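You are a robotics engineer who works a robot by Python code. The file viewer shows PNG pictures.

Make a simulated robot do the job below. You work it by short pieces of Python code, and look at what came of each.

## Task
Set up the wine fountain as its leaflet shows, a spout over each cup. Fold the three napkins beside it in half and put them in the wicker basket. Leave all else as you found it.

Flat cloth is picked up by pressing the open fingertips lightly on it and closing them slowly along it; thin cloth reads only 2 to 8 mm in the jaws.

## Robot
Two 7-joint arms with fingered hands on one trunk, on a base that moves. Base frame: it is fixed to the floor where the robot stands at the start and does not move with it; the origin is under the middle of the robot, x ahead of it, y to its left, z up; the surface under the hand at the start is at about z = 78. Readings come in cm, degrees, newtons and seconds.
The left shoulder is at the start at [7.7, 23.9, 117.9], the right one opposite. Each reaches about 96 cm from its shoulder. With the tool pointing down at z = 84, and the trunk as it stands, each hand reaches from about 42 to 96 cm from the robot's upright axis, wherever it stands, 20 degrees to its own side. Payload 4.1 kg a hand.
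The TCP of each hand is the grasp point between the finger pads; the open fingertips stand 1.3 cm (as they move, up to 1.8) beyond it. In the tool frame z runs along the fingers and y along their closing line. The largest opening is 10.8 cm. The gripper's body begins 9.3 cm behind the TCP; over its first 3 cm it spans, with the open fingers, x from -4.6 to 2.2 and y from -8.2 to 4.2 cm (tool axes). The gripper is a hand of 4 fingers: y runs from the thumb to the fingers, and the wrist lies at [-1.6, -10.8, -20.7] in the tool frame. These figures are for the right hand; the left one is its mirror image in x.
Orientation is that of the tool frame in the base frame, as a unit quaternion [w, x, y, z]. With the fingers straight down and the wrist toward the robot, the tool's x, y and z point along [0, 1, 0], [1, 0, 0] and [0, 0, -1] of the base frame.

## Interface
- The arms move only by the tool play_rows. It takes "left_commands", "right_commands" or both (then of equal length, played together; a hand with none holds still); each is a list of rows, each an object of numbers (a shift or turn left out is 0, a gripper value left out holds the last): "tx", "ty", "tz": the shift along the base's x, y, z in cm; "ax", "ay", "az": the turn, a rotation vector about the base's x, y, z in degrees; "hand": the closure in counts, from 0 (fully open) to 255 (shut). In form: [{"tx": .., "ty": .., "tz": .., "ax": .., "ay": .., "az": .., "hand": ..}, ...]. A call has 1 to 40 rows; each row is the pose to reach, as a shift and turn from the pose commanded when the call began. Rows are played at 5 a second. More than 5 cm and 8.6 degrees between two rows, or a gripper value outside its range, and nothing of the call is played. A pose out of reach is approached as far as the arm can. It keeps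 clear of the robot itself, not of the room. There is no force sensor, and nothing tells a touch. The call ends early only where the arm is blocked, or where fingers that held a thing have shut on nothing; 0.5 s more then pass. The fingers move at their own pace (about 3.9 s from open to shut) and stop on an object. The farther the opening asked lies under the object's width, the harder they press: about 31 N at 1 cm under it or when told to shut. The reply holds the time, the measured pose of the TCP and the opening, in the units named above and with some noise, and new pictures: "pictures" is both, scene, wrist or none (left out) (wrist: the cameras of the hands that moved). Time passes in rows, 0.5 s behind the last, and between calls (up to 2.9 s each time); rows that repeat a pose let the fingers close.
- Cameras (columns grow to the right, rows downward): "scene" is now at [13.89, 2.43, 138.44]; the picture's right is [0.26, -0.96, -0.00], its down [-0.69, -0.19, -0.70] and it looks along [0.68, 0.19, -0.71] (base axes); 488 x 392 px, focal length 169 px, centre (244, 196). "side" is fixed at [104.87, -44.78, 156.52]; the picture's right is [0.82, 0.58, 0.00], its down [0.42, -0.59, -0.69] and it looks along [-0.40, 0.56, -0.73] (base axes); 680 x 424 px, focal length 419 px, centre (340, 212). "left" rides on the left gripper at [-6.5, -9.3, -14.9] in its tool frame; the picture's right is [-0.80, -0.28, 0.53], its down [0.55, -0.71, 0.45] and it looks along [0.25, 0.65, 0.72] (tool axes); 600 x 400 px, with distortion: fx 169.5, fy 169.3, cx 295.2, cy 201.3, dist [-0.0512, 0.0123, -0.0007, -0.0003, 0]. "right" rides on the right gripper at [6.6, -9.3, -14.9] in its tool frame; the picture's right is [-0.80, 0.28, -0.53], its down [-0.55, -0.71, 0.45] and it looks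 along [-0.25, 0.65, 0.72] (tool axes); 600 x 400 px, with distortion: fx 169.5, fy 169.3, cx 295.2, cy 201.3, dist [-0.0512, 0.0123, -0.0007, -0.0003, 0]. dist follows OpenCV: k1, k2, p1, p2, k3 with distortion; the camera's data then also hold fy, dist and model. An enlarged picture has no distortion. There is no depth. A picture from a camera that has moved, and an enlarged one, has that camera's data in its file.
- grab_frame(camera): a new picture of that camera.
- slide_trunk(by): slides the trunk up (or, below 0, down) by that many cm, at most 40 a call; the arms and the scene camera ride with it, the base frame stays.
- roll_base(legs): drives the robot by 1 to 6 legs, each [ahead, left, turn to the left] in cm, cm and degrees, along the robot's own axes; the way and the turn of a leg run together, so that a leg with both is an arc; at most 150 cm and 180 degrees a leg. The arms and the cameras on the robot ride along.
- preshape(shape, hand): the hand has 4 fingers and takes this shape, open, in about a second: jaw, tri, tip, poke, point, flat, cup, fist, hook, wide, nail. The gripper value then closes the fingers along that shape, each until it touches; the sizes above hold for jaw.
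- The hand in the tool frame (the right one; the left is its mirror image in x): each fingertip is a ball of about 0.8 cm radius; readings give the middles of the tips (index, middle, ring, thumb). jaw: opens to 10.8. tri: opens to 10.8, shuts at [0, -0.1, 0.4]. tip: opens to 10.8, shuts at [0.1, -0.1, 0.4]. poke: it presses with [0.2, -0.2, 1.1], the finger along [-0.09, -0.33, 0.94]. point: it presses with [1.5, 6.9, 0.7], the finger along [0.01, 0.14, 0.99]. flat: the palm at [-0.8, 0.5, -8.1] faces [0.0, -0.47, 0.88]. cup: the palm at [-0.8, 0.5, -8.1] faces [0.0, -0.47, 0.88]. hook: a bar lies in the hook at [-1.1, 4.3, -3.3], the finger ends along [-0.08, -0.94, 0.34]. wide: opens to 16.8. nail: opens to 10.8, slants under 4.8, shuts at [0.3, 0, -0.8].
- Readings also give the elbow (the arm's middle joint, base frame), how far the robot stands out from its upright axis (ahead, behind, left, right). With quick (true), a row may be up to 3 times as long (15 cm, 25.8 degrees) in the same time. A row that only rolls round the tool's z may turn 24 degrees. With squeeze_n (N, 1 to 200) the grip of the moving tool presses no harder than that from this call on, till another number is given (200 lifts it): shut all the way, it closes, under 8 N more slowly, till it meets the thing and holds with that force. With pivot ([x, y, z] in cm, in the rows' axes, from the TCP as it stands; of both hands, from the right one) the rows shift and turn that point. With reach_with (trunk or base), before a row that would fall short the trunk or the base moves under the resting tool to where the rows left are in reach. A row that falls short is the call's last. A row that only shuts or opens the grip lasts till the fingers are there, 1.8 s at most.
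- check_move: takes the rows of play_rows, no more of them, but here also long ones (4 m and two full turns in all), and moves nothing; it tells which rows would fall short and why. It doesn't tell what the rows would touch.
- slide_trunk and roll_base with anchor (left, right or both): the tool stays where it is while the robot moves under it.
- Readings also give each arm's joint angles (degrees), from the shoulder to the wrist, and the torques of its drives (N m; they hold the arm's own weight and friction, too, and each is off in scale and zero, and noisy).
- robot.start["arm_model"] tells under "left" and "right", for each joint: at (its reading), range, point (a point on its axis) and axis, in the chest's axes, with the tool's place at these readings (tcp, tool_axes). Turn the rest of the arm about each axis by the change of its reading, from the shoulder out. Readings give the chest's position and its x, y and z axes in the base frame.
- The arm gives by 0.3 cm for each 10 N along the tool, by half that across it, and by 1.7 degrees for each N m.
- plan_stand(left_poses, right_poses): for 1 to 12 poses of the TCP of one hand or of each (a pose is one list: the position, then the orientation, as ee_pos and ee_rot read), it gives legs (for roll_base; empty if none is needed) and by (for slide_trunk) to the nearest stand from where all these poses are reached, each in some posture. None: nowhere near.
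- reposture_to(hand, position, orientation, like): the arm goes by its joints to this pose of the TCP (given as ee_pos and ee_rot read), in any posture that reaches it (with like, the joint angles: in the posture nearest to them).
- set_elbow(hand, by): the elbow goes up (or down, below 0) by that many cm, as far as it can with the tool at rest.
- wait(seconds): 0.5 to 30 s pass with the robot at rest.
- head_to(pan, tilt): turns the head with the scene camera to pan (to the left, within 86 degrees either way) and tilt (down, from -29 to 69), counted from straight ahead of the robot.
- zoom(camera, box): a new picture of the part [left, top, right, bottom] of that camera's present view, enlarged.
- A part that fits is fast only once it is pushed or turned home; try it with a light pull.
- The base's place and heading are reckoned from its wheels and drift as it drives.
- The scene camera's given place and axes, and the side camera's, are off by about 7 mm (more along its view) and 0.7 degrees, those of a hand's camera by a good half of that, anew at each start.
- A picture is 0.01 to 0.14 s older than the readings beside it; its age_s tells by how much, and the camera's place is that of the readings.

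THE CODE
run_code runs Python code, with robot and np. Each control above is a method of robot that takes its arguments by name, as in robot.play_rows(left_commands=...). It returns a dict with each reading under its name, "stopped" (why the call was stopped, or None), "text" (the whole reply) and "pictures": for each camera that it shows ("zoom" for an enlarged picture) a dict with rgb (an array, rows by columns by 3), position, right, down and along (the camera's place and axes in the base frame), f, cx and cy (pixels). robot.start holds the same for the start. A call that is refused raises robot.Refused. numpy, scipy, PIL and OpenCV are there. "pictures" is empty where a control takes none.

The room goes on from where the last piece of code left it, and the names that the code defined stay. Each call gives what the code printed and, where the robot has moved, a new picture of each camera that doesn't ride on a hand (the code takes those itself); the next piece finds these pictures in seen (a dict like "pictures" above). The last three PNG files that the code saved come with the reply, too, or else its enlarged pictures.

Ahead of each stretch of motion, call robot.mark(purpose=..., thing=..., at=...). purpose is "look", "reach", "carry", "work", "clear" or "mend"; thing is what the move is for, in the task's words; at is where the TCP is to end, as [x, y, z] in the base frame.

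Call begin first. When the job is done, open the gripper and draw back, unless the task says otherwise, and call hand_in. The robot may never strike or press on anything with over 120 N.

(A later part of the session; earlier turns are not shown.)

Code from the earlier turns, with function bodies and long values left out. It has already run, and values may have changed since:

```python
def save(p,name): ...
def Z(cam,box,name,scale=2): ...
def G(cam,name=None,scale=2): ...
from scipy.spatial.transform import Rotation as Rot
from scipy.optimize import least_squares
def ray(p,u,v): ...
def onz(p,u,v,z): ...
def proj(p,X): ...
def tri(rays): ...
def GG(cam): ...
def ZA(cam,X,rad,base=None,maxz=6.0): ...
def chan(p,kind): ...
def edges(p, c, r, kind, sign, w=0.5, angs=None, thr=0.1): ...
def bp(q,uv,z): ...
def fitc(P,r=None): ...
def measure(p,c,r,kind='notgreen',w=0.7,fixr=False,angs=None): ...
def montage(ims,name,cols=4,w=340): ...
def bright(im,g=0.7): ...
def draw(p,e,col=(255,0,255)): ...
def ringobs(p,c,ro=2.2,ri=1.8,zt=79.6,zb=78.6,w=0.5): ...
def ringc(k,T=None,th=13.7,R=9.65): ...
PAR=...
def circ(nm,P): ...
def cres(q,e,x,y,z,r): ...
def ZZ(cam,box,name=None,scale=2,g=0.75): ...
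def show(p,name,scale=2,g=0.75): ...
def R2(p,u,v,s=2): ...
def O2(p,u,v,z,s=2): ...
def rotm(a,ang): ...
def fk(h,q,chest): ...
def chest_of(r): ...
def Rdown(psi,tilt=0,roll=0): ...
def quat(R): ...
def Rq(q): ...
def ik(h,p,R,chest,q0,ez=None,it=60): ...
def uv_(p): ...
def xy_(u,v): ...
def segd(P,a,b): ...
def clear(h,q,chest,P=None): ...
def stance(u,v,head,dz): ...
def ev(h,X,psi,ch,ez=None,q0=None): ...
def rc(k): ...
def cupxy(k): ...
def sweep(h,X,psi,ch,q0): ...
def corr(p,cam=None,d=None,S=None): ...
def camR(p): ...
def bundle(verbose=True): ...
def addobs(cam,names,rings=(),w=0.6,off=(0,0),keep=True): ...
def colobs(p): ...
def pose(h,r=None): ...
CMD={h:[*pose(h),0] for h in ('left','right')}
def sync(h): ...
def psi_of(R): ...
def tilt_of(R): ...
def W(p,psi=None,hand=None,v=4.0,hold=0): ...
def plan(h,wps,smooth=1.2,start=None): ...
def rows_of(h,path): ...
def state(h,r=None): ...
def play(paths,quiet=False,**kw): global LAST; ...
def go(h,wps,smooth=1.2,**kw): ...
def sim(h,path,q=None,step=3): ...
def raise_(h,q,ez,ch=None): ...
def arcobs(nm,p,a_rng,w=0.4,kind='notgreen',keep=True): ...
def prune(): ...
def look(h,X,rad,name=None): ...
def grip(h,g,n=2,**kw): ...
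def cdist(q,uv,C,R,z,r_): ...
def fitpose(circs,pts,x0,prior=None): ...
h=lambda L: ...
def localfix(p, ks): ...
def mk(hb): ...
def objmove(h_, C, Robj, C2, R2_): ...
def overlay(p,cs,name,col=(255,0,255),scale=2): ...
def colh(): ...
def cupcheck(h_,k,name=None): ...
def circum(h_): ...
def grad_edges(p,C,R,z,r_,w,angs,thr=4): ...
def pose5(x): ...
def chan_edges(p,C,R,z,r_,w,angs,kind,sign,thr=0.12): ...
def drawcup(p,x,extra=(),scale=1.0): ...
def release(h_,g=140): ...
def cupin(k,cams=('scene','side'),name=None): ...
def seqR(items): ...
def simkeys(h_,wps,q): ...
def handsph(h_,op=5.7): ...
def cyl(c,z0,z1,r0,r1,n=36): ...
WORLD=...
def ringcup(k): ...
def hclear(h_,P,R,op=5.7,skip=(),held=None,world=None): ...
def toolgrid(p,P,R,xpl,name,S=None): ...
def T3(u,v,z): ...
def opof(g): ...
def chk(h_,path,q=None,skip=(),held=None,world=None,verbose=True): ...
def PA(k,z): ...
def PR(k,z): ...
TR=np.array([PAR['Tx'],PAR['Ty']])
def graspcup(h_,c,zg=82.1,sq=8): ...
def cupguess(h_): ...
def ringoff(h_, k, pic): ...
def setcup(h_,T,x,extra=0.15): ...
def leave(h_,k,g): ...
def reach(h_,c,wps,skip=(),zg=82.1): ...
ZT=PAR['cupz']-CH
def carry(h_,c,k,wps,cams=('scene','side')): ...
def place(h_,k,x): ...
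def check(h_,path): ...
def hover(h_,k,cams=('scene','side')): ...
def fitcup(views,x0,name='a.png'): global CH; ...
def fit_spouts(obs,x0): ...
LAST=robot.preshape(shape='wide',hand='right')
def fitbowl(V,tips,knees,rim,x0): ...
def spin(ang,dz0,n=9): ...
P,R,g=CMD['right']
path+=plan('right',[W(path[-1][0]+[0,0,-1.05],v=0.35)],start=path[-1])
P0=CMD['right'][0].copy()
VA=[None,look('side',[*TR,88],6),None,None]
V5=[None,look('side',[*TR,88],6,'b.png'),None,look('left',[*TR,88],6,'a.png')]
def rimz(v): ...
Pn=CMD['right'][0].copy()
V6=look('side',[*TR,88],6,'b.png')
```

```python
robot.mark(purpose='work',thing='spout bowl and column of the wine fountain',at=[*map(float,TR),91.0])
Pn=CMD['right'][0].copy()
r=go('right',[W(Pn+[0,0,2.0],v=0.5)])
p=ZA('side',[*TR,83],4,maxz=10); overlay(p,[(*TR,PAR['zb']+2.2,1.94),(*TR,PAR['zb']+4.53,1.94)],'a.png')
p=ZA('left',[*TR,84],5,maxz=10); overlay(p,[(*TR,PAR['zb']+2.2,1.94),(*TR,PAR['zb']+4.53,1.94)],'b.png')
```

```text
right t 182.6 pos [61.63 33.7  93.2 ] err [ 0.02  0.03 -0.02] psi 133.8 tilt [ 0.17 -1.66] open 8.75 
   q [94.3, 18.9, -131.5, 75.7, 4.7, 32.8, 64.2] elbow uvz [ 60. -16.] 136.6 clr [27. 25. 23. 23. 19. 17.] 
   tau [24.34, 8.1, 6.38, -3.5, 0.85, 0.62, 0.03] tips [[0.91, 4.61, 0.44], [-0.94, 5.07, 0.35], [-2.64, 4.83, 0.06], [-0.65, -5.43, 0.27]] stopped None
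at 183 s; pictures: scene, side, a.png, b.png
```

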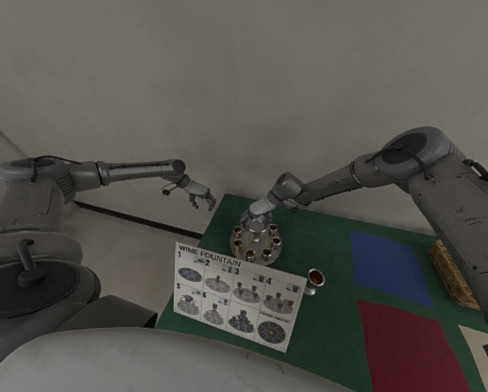

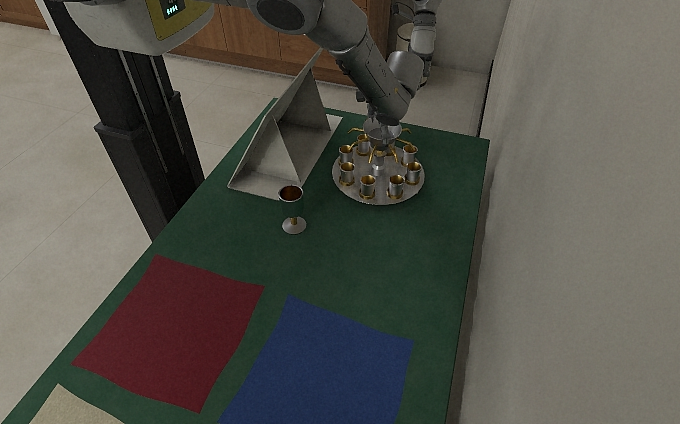

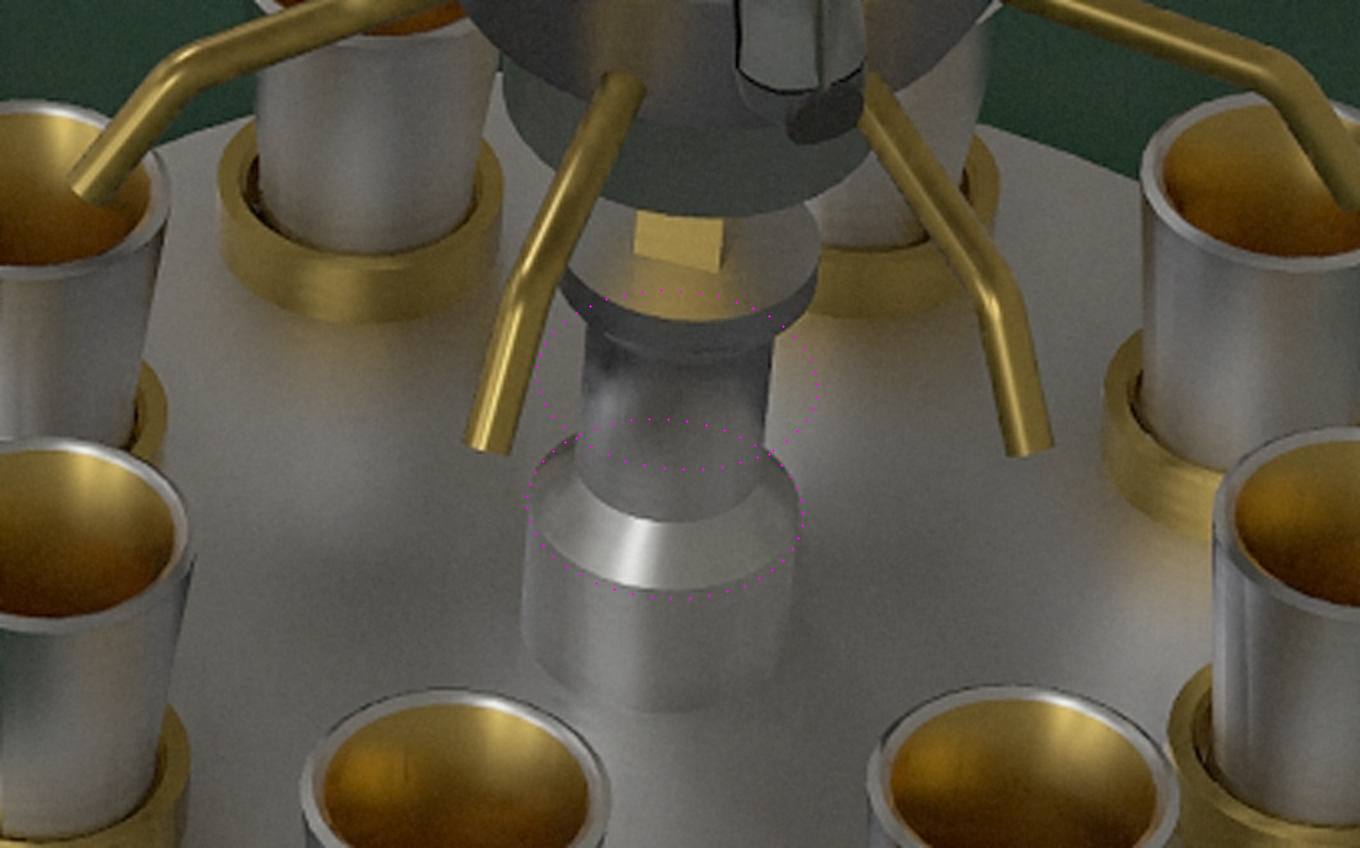

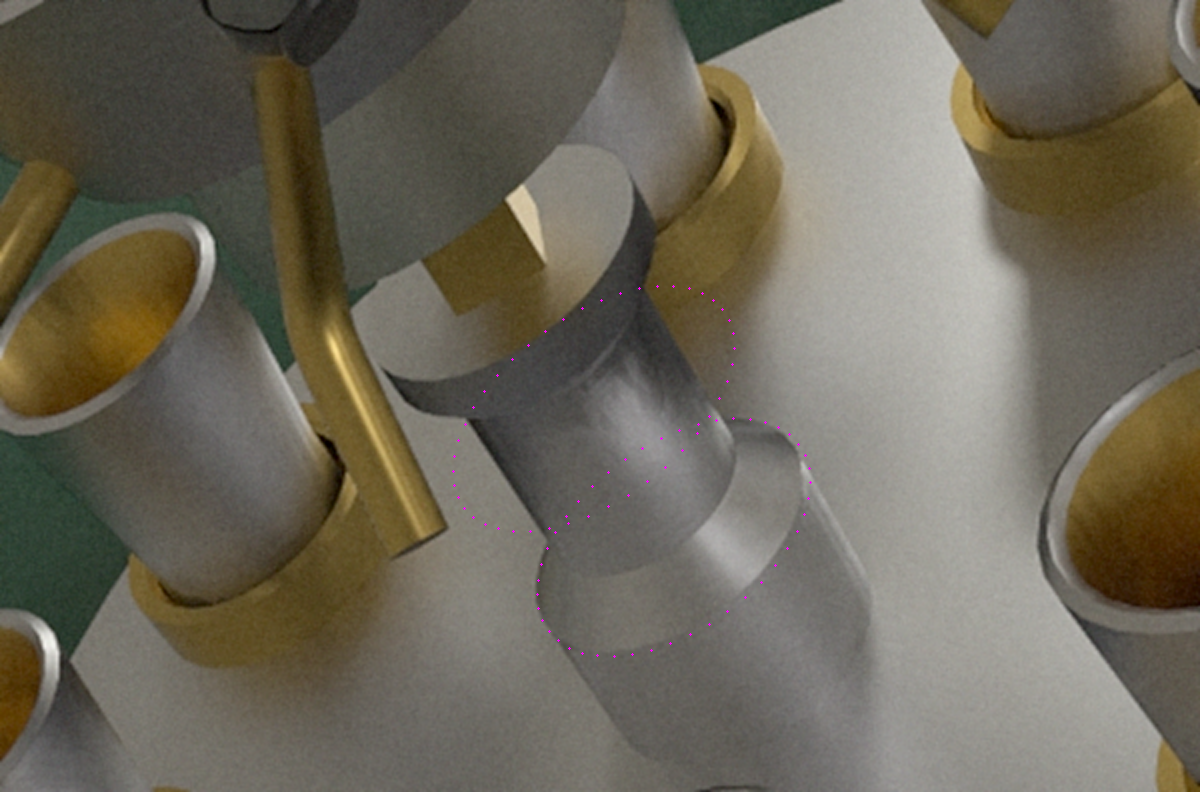

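```python
V5=[None,look('side',[*TR,90],7,'b.png'),None,look('left',[*TR,90],7,'a.png')]
```

```text
at 183 s; pictures: b.png, a.png
```

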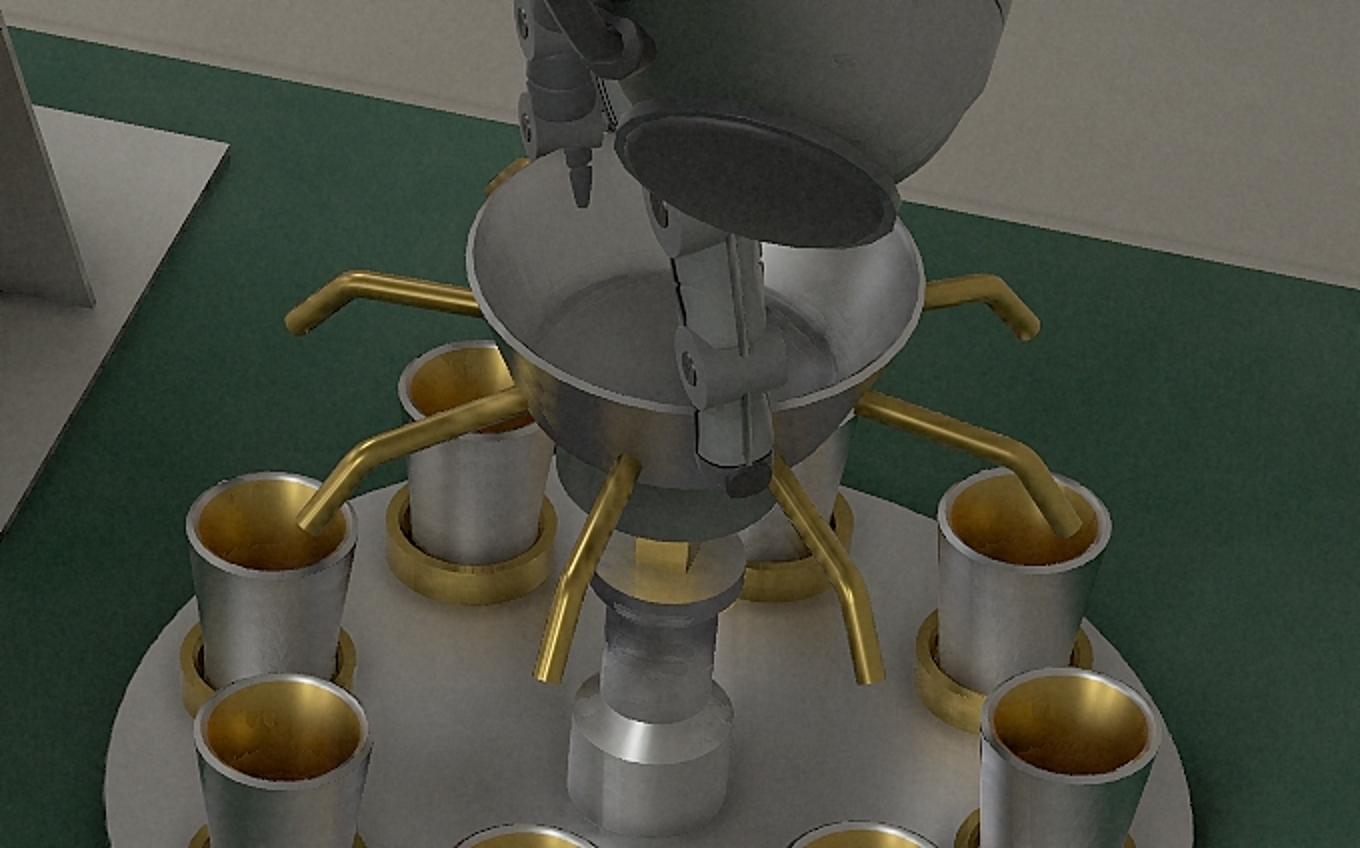

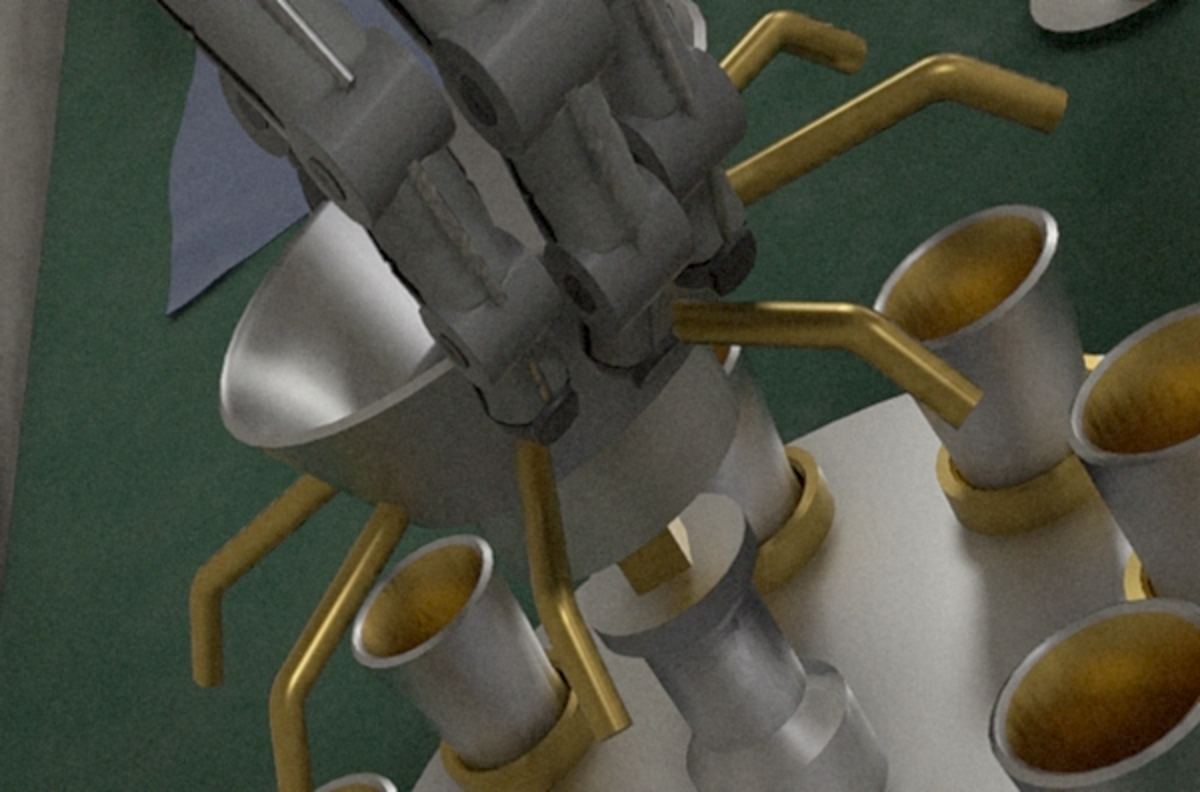

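```python
xb2,res=fitbowl(V5,{1:[(293,328),(307,526),(548,679),(871,680),(1072,530),(1031,333)],3:[(861,56),(1060,112),(969,412),(615,731),(208,683)]},{1:[(351,283),(361,455),(571,584),(847,577),(1021,452),(988,286)],3:[(782,29),(945,76),(862,326),(559,610),(291,692),(206,588)]},{1:[(466,258),(485,205),(490,335),(560,386),(670,413),(800,405),(880,370),(926,290),(912,235)],3:[(220,385),(250,300),(320,207),(250,447),(340,430),(430,382)]},np.array([*TR,88.4,0,0,13.75])); print(xb2,xb2[:2]-TR,res.std())
assert np.linalg.norm(xb2[:2]-TR)<0.4
Ro=Rot.from_rotvec(np.radians([xb2[3],xb2[4],0])).as_matrix()@rotm([0,0,1],xb2[5])
P1,R1=objmove('right',xb2[:3],Ro,[*TR,88.25],rotm([0,0,1],13.75))
r=go('right',[W(P1,R1,v=0.4),W(P1+[0,0,-2.05],v=0.45)])
if LAST['right_ee_pos'][2]-CMD['right'][0][2]<0.25:
    r=go('right',[W(P1+[0,0,-3.05],v=0.35,hold=1)],squeeze_n=31)
V6=look('side',[*TR,88],6,'b.png'); print(rimz(V6))
```

```text
[61.93 34.39 88.39  1.53  2.22 13.82] [-0.29  0.24] 0.06560747131615009
right t 184.5 pos [61.66 33.6  91.  ] err [-0.04  0.05 -0.03] psi 133.8 tilt [-1.25 -3.96] open 8.75 
   q [93.5, 16.8, -133.1, 74.5, 3.9, 30.4, 64.7] elbow uvz [ 60. -15.] 135.6 clr [26. 24. 22. 22. 19. 16.] 
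   tau [24.29, 8.92, 6.93, -3.73, 0.78, 0.38, -0.04] tips [[0.91, 4.61, 0.44], [-0.95, 5.02, 0.36], [-2.64, 4.83, 0.06], [-0.65, -5.43, 0.27]] stopped None
right t 186.2 pos [61.69 33.62 90.85] err [-0.01  0.07  0.82] psi 133.7 tilt [-1.06 -4.13] open 8.65 
   q [93.0, 16.6, -133.0, 73.7, 3.9, 30.6, 64.4] elbow uvz [ 60. -15.] 135.2 clr [26. 24. 22. 22. 19. 16.] 
   tau [16.02, 4.7, 1.52, -2.33, -0.56, -0.79, -0.16] tips [[0.91, 4.61, 0.44], [-1.02, 4.93, 0.43], [-2.75, 4.79, 0.01], [-0.65, -5.43, 0.27]] stopped None
91.78027846507104
at 186 s; pictures: scene, side, b.png
```

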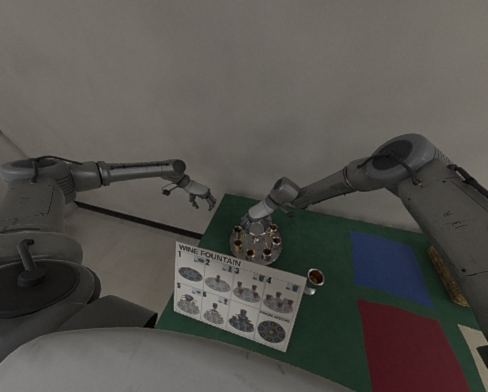

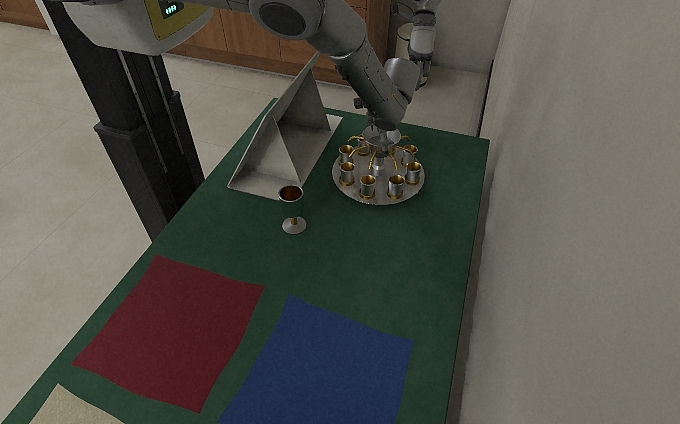

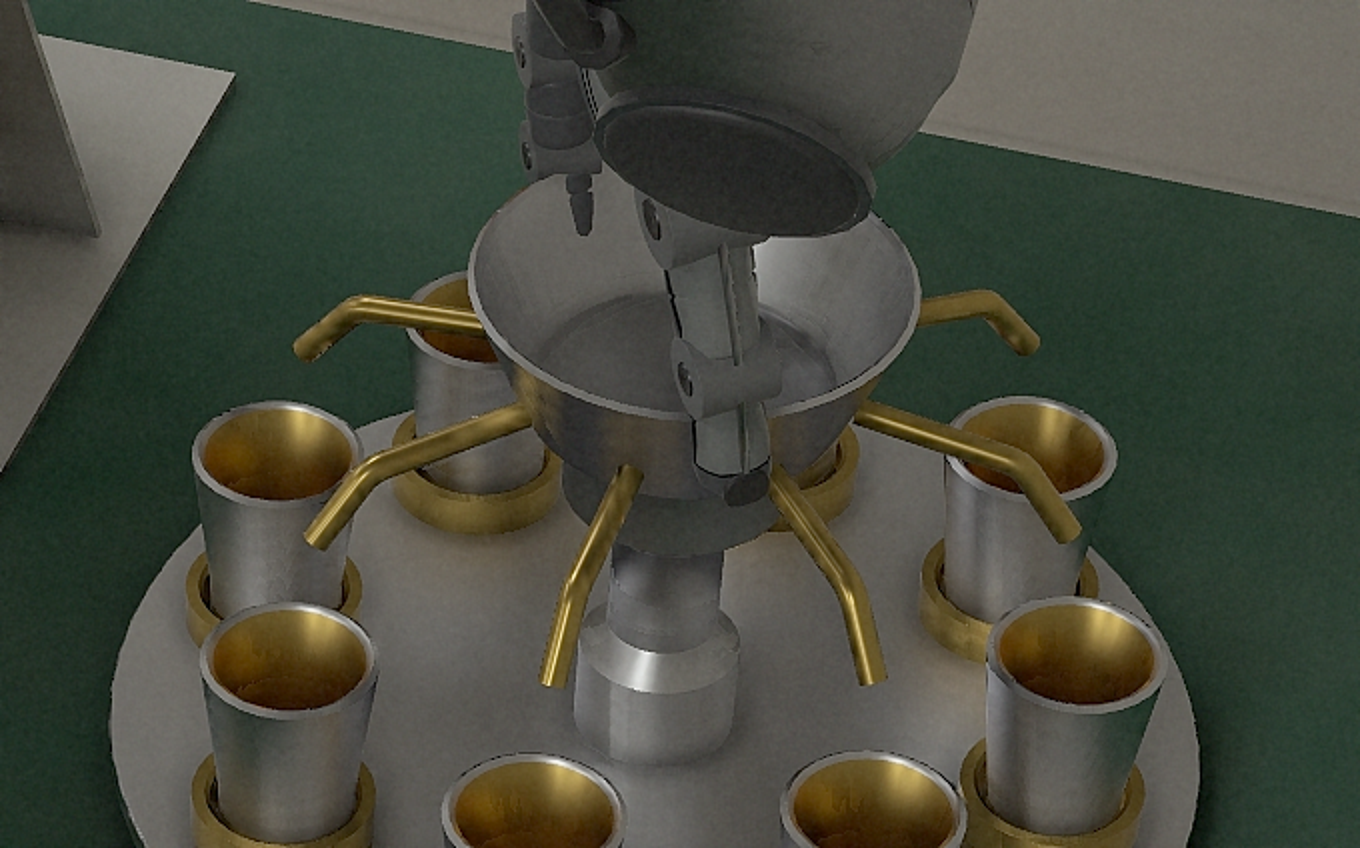

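```python
robot.mark(purpose='clear',thing='spout bowl of the wine fountain',at=[*map(float,TR),95.5])
P,R,g=CMD['right']; Pn=P.copy(); Pn[2]=90.8
r=play({'right':[((P+Pn)/2,R,255),(Pn,R,255),(Pn,R,72)]},quiet=True); print(r['right_opening'])
if r['right_opening']<11.3: r=play({'right':[(Pn,R,72)]},quiet=True); print(r['right_opening'])
GOB=np.array([PAR['gobx'],PAR['goby']]); RG=Rdown(95); PG=np.r_[GOB,0]-RG@[-0.85,0,0]
robot.mark(purpose='reach',thing='goblet',at=[*map(float,PG[:2]),88.5])
WORLD['bowl']=np.vstack([cyl(TR,86.2,91.8,2.8,5.05),cyl(TR,87.2,89.3,9.4,7.8,72)]); 
path=plan('right',[W(Pn+[0,0,4.2],v=1.8),W(T3(66,5,96.5),120,90,v=3.2),W([*PG[:2],95.5],95,135),W([*PG[:2],92.5],v=1.5)])
chk('right',path[2:],skip=['gob']); r=play({'right':path})
p=look('right',[*GOB,89],5,'a.png'); mg=measure(p,np.r_[GOB,PAR['gobz']],PAR['gobr'],w=0.5,fixr=True); print(mg[0][:2]-GOB,len(mg[2]))
V6=look('side',[*TR,86],9,'b.png'); V7=look('scene',[*TR,86],11,'c.png')
```

```text
12.01
12 rows; hand (1.5, 'bowl', 0, [69.0, 14.0], 95) arm 14.9 ik 0.0 q [  76.   66. -128.  125.   -8.   -9.   67.] elbow z 136.0
right t 191.7 pos [54.49  5.25 92.53] err [-0.04 -0.06  0.03] psi 94.9 tilt [-0.11 -0.  ] open 7.75 
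   q [76.6, 66.3, -128.7, 125.6, -7.9, -9.8, 67.1] elbow uvz [ 48. -46.] 135.8 clr [35. 36. 15. 15.  7. 12.] 
   tau [15.77, 6.14, 5.76, 2.54, -0.37, 0.5, 0.02] tips [[0.94, 4.77, 0.47], [-1.01, 4.67, 0.39], [-2.64, 4.79, -0.03], [-0.5, -4.62, 0.29]] stopped None
[ 0.03 -0.06] 43
at 192 s; pictures: scene, side, a.png, b.png, c.png
```

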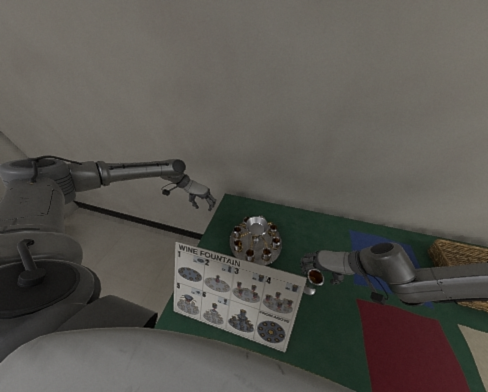

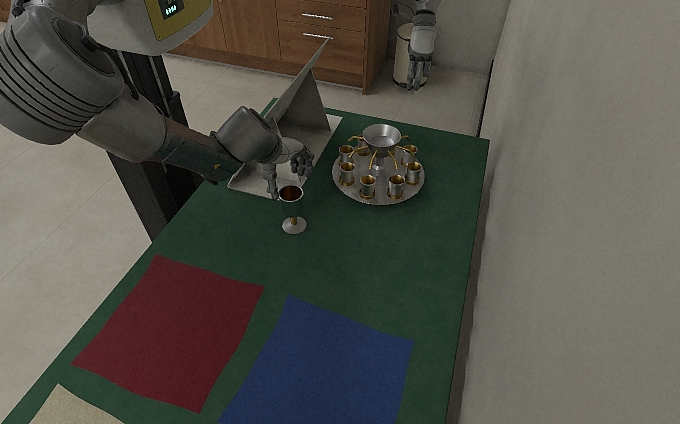

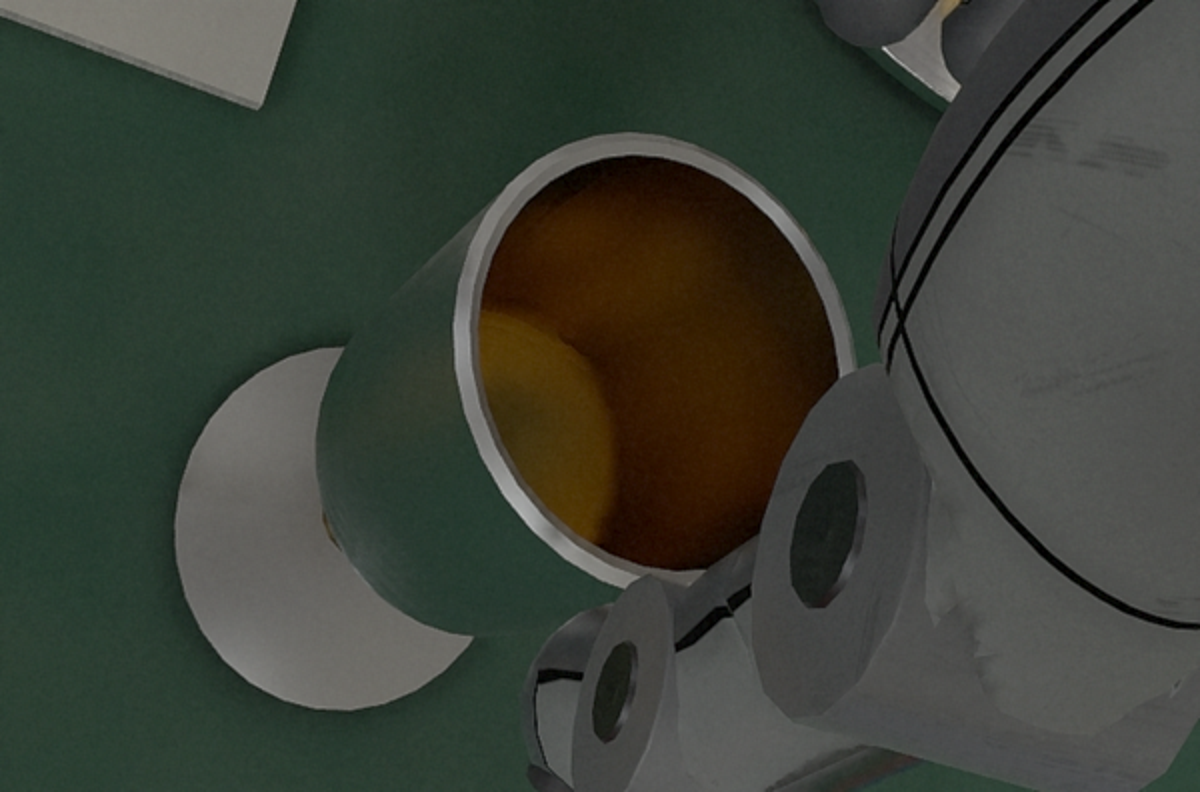

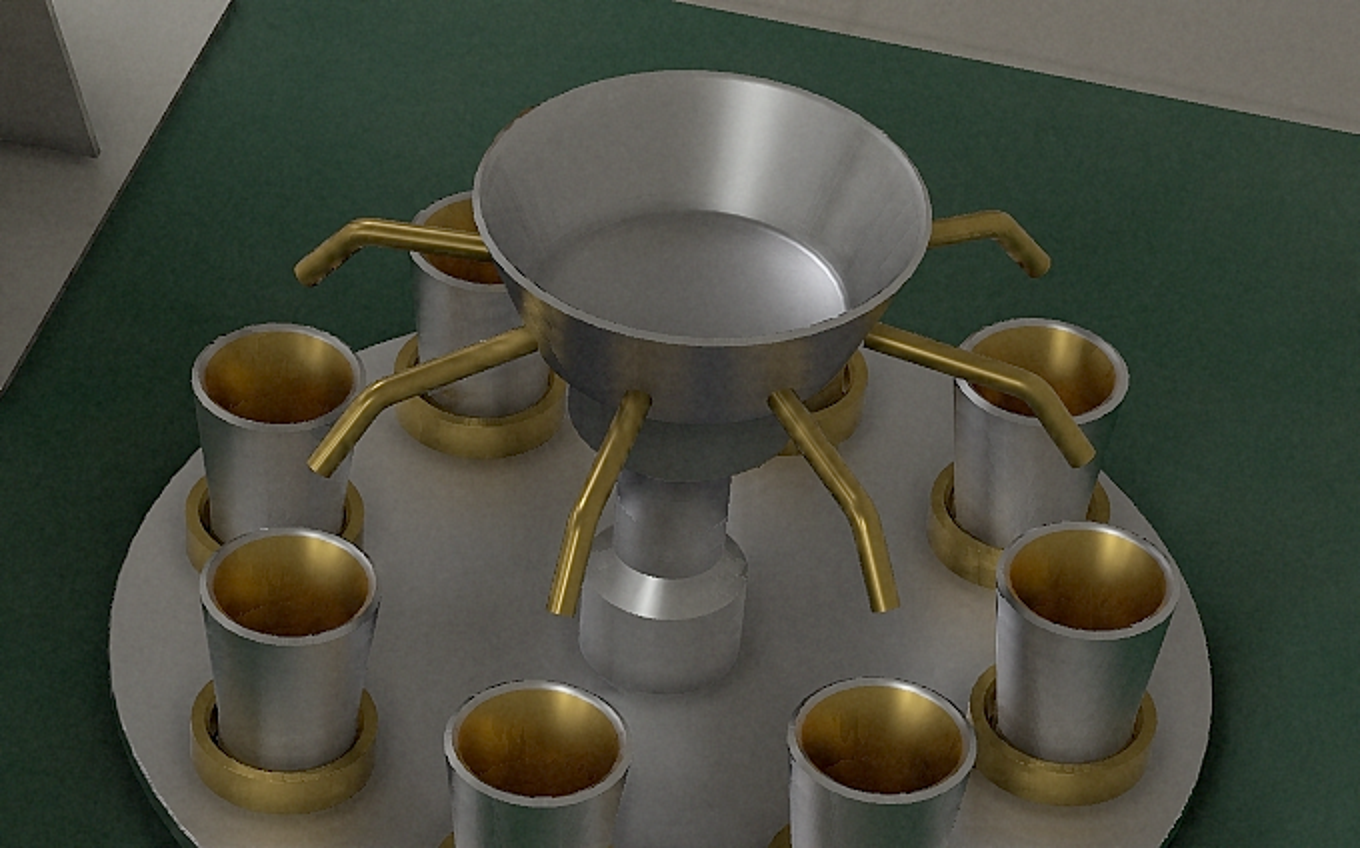

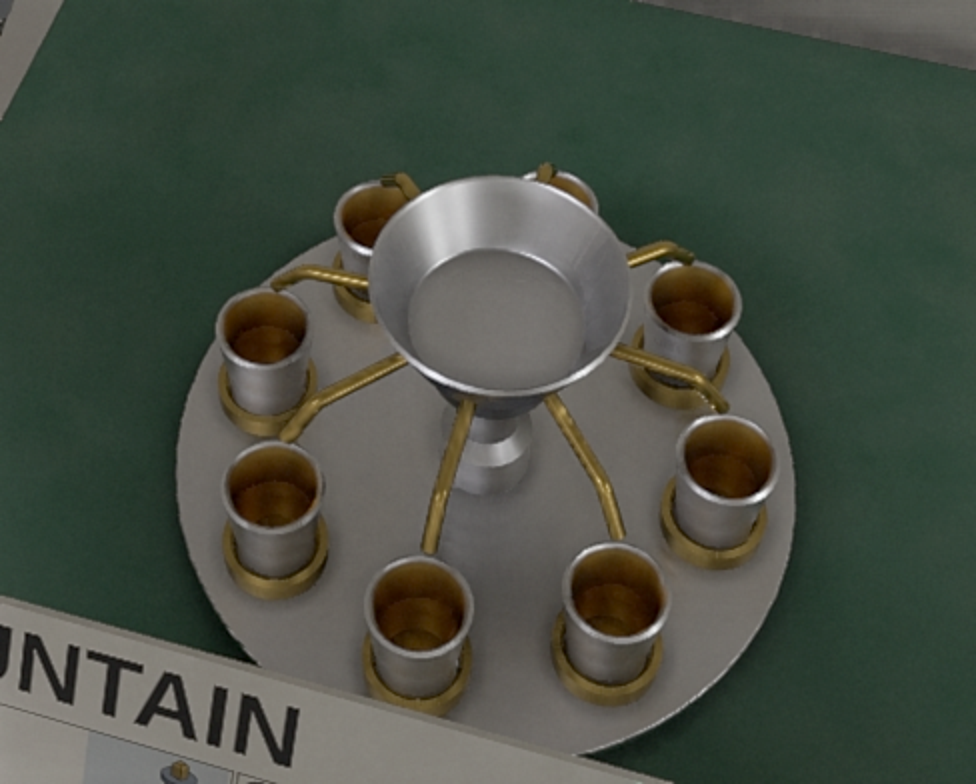

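```python
PG=np.r_[mg[0][:2],88.3]-RG@[-0.75,0,0]
path=plan('right',[W(PG,v=1.4)]); path+=[(PG,RG,135),(PG,RG,255)]
r=play({'right':path},squeeze_n=10); HG=LAST['right_ee_pos'][2]-ZT
assert 4.5<r['right_opening']<6.2
robot.mark(purpose='carry',thing='goblet',at=[*map(float,TR),99.3])
RG2=Rdown(90); PT=np.r_[TR,0]-RG2@[-0.75,0,0]; WORLD.pop('gob',None)
path=plan('right',[W(PG+[0,0,2],v=1.3),W(T3(59,-8.5,99),93,v=3.2),W(T3(63,0,103.6),92,v=3),W([*PT[:2],103.6],90,v=3),W([*PT[:2],100.6],v=1.1)])
chk('right',path); check('right',path)
r=play({'right':path})
V4=[look(c,[*TR,94],8) for c in ('right','side','scene','left')]
show(V4[1],'a.png');show(V4[0],'b.png');show(V4[3],'c.png')
```

```text
right t 195.0 pos [54.64  5.23 88.33] err [-0.02 -0.03  0.03] psi 94.9 tilt [-0.11 -0.  ] open 4.79 
   q [69.0, 63.8, -124.4, 120.2, -9.4, -9.5, 65.6] elbow uvz [ 47. -46.] 131.7 clr [34. 34. 14. 13.  9. 11.] 
   tau [15.06, 8.7, 5.95, 3.76, -0.36, 0.32, -0.01] tips [[0.83, 2.88, 0.42], [-1.01, 3.3, 0.42], [-2.81, 2.87, 0.0], [-0.27, -3.3, 0.27]] stopped None
18 rows; hand (6.9, 'leaf', 1, [54.0, -11.0], 90) arm 13.5 ik 0.0 q [ 101.   29. -126.  102.   21.   -6.   84.] elbow z 143.0
every row is in reach
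right fingertips at the last pose, as now bent (base frame): [[60.7, 37.0, 100.2], [62.5, 37.4, 100.2], [64.3, 36.9, 100.6], [61.8, 30.8, 100.3]]
right t 199.3 pos [ 61.45  34.2  100.62] err [-0.02  0.06  0.02] psi 89.9 tilt [-0.11  0.  ] open 4.75 
   q [100.7, 29.6, -124.7, 103.8, 24.5, -8.4, 80.3] elbow uvz [ 59. -21.] 143.2 clr [32. 29. 21. 19. 18. 13.] 
   tau [22.24, 8.72, 7.96, -1.79, -0.36, 0.22, 0.03] tips [[0.88, 2.77, 0.45], [-1.01, 3.3, 0.42], [-2.73, 2.75, 0.02], [-0.27, -3.3, 0.27]] stopped None
at 199 s; pictures: scene, side, a.png, b.png, c.png
```

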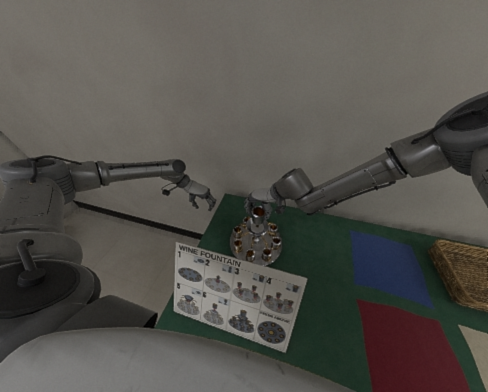

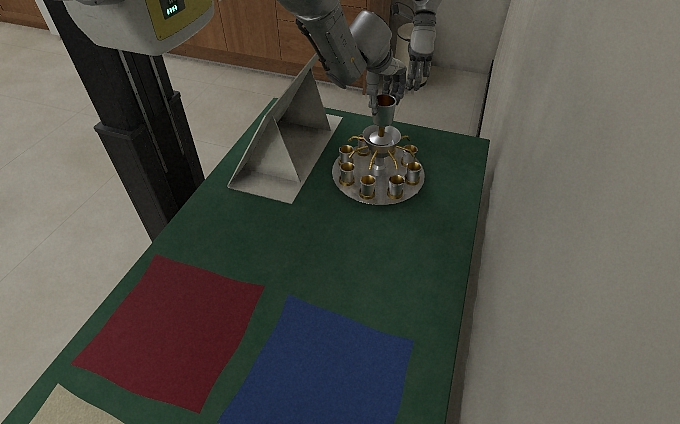

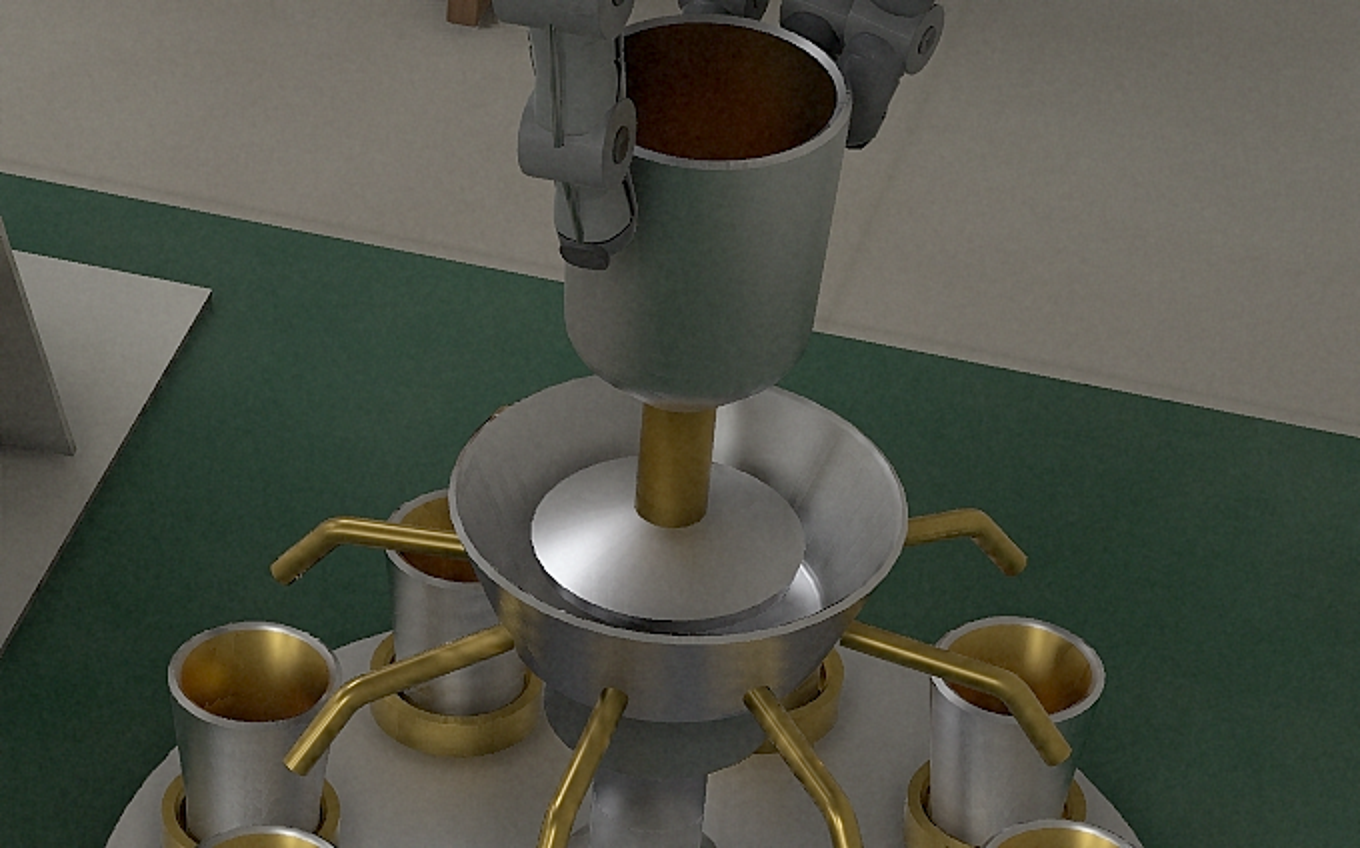

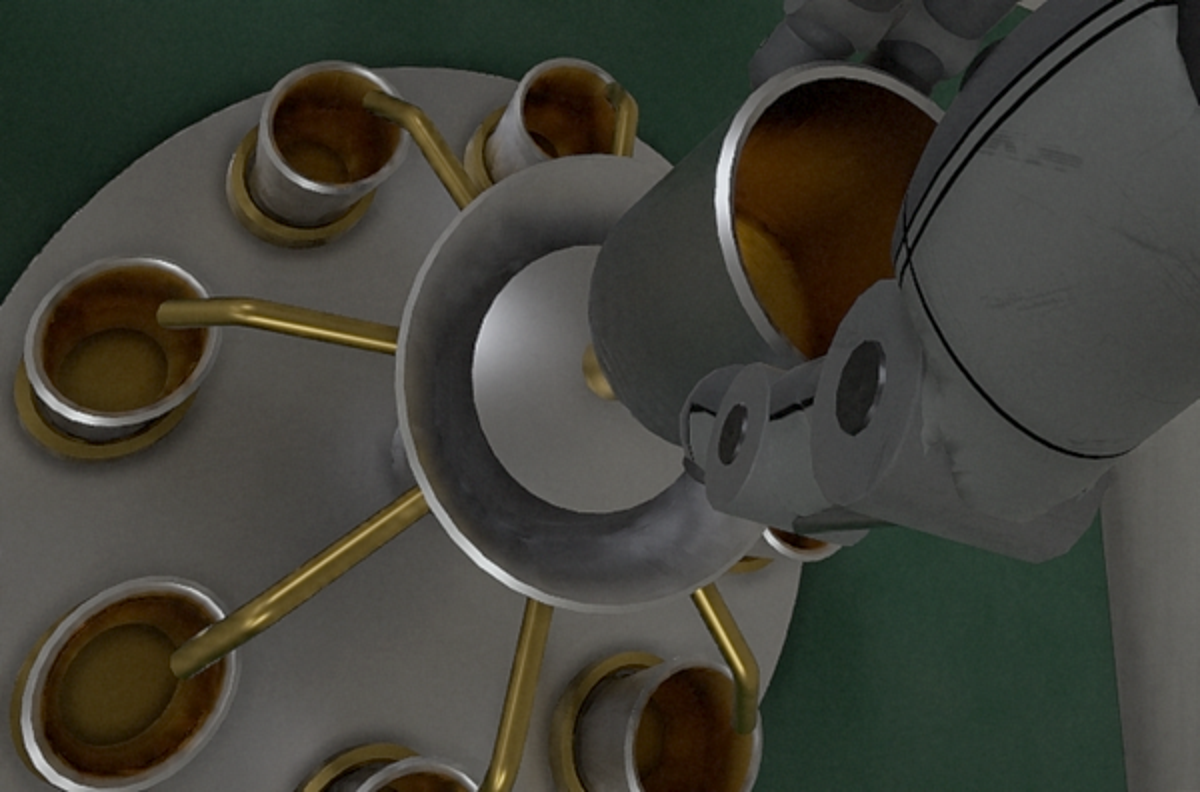

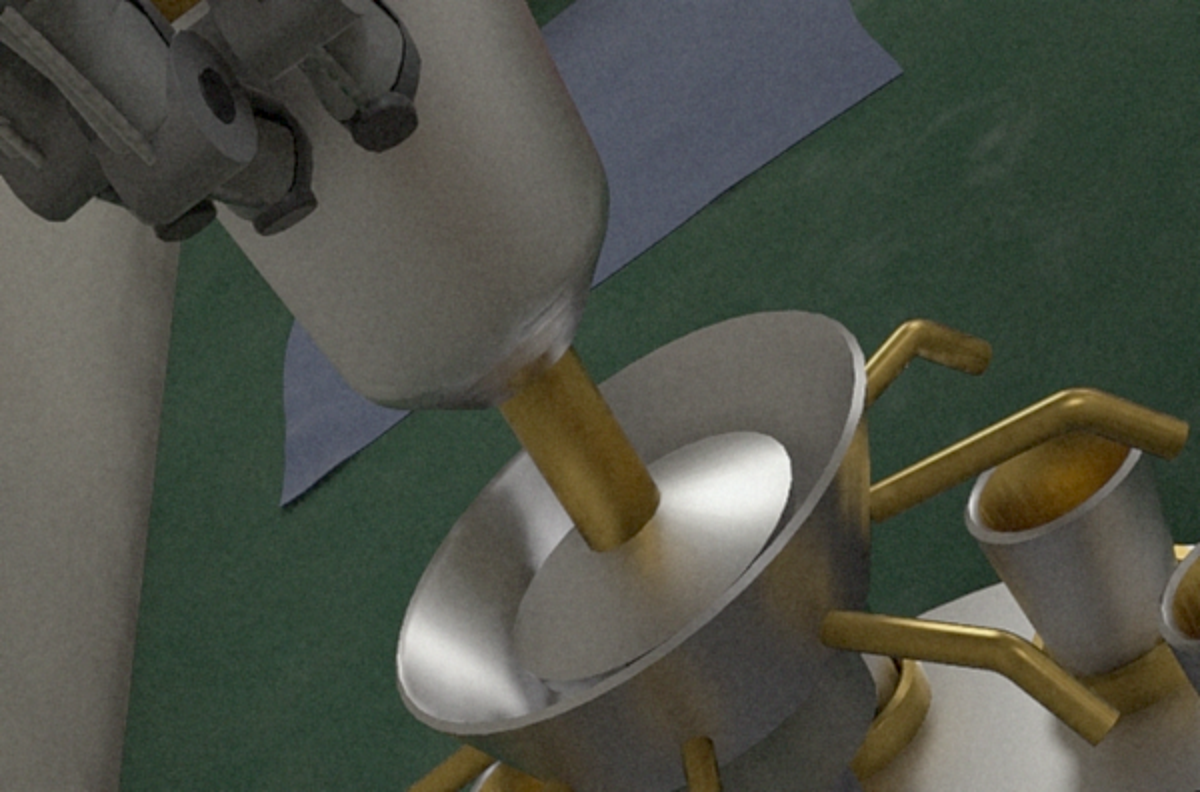

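```python
vr,vs,vc,vl=V4; zf=PAR['gobfz']-ZT; zr=PAR['gobz']-ZT
circs=[(vs,zf,3.01,h([(531,535),(550,490),(600,462),(750,472),(795,510),(805,545),(780,590),(720,616),(665,620),(600,610),(550,577)])),
(vr,zf,3.01,h([(600,245),(540,258),(495,305),(472,375),(487,445),(540,497),(610,514),(660,499)])),
(vl,zf,3.01,h([(670,455),(740,431),(780,445),(791,480),(770,540),(630,662),(560,681),(520,655),(530,580)])),
(vs,zr,2.9,h([(650,20),(710,14),(790,30),(840,68),(851,100),(810,152),(730,169),(660,163)])),
(vr,zr,2.9,h([(900,80),(840,62),(780,78),(735,125),(713,200),(730,290),(775,355)]))]
p_,R_=pose('right'); x0=np.r_[(p_+R_@[-.75,0,HG]),0,0,0]
xg,res=fitpose(circs,[],x0); print(xg,xg[:2]-TR,x0[2],res.std())
assert np.linalg.norm(xg[:2]-TR)<0.8 and np.abs(xg[3:5]).max()<6
Ro=Rot.from_rotvec(np.radians([xg[3],xg[4],0])).as_matrix(); C=np.r_[xg[:2],x0[2]]
P1,R1=objmove('right',C,Ro,[*TR,89.9],np.eye(3))
r=go('right',[W(P1,R1,v=0.4),W(P1+[0,0,-1.0],v=0.35)])
look('side',[*TR,94],8,'a.png');
```

```text
[62.18 34.07 90.45  0.39 -0.07  0.55] [-0.04 -0.07] 90.44266632079596 0.04107996705101967
right t 201.0 pos [61.5  34.37 99.13] err [-0.02  0.09  0.07] psi 89.8 tilt [-0.11  0.  ] open 4.69 
   q [98.6, 28.8, -124.3, 102.3, 24.0, -8.8, 79.7] elbow uvz [ 60. -21.] 141.6 clr [31. 28. 20. 18. 18. 13.] 
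   tau [22.13, 7.56, 8.02, -2.19, -0.3, 0.08, 0.07] tips [[0.88, 2.77, 0.45], [-1.01, 3.3, 0.42], [-2.76, 2.69, -0.06], [-0.27, -3.3, 0.27]] stopped None
at 201 s; pictures: scene, side, a.png
```

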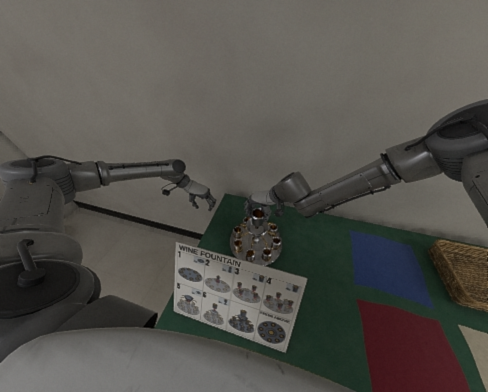

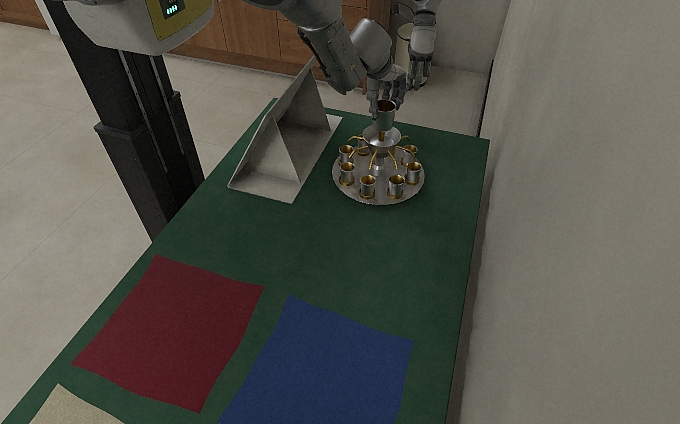

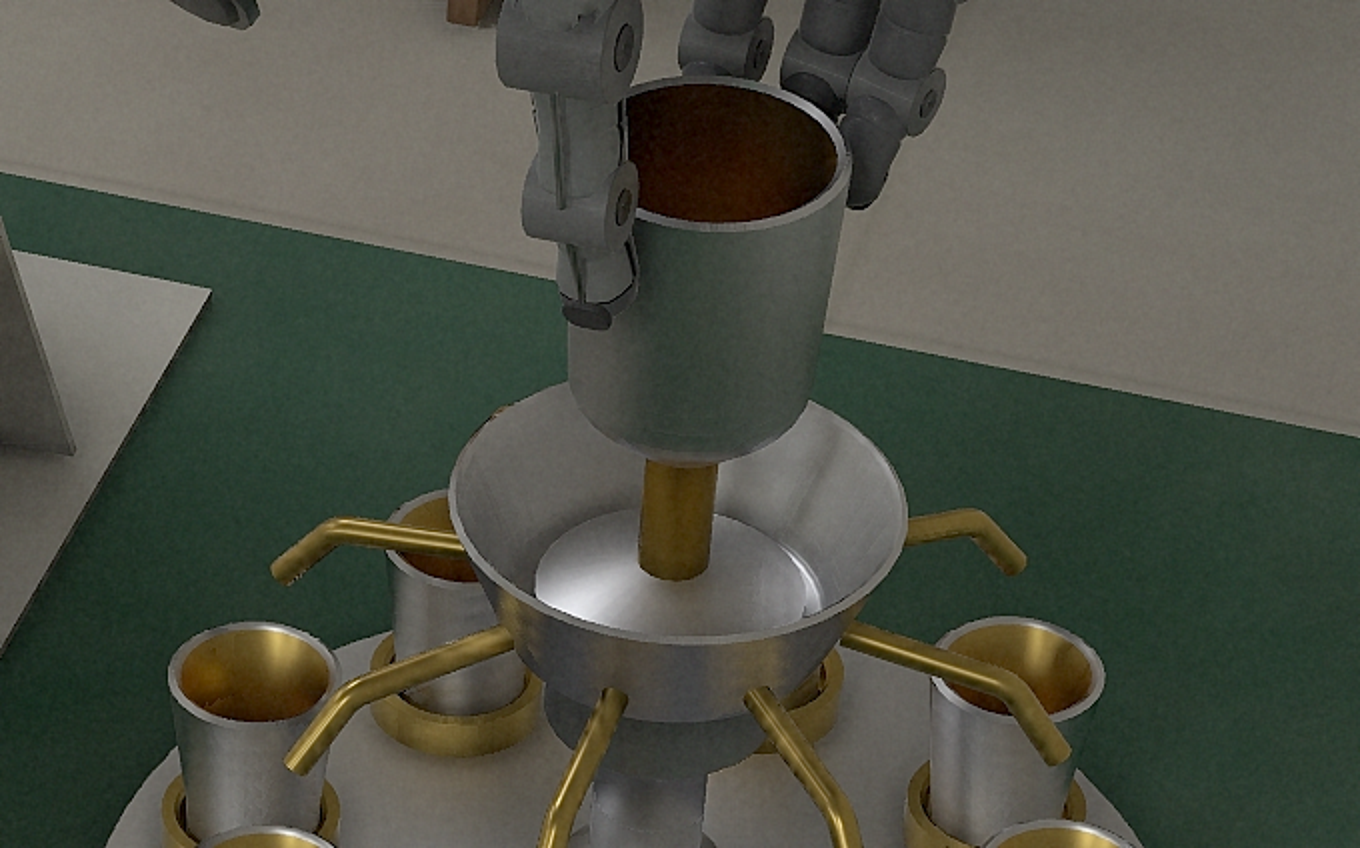

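```python
r=go('right',[W(CMD['right'][0]+[0,0,-0.22],v=0.3)],smooth=0.5)
e=pose('right')[0][2]-CMD['right'][0][2]; print(e)
if e>0.17:
    robot.mark(purpose='clear',thing='goblet',at=[*map(float,TR),104])
    P,R,g=CMD['right']; r=play({'right':[(P,R,135)]},quiet=True); print(r['right_opening'])
    if r['right_opening']<7: r=play({'right':[(P,R,135)]},quiet=True); print(r['right_opening'])
    look('side',[*TR,94],8,'a.png')
```

```text
right t 201.9 pos [61.51 34.36 99.07] err [-0.01  0.08  0.23] psi 89.8 tilt [-0.11 -0.11] open 4.69 
   q [98.4, 28.8, -124.2, 102.2, 23.9, -8.9, 79.6] elbow uvz [ 60. -21.] 141.5 clr [31. 28. 20. 18. 18. 12.] 
   tau [20.23, 6.52, 5.41, -1.74, -0.14, 0.06, 0.02] tips [[0.88, 2.77, 0.45], [-1.01, 3.3, 0.42], [-2.76, 2.69, -0.06], [-0.27, -3.3, 0.27]] stopped None
0.23253473405740976
7.89
at 203 s; pictures: scene, side, a.png
```

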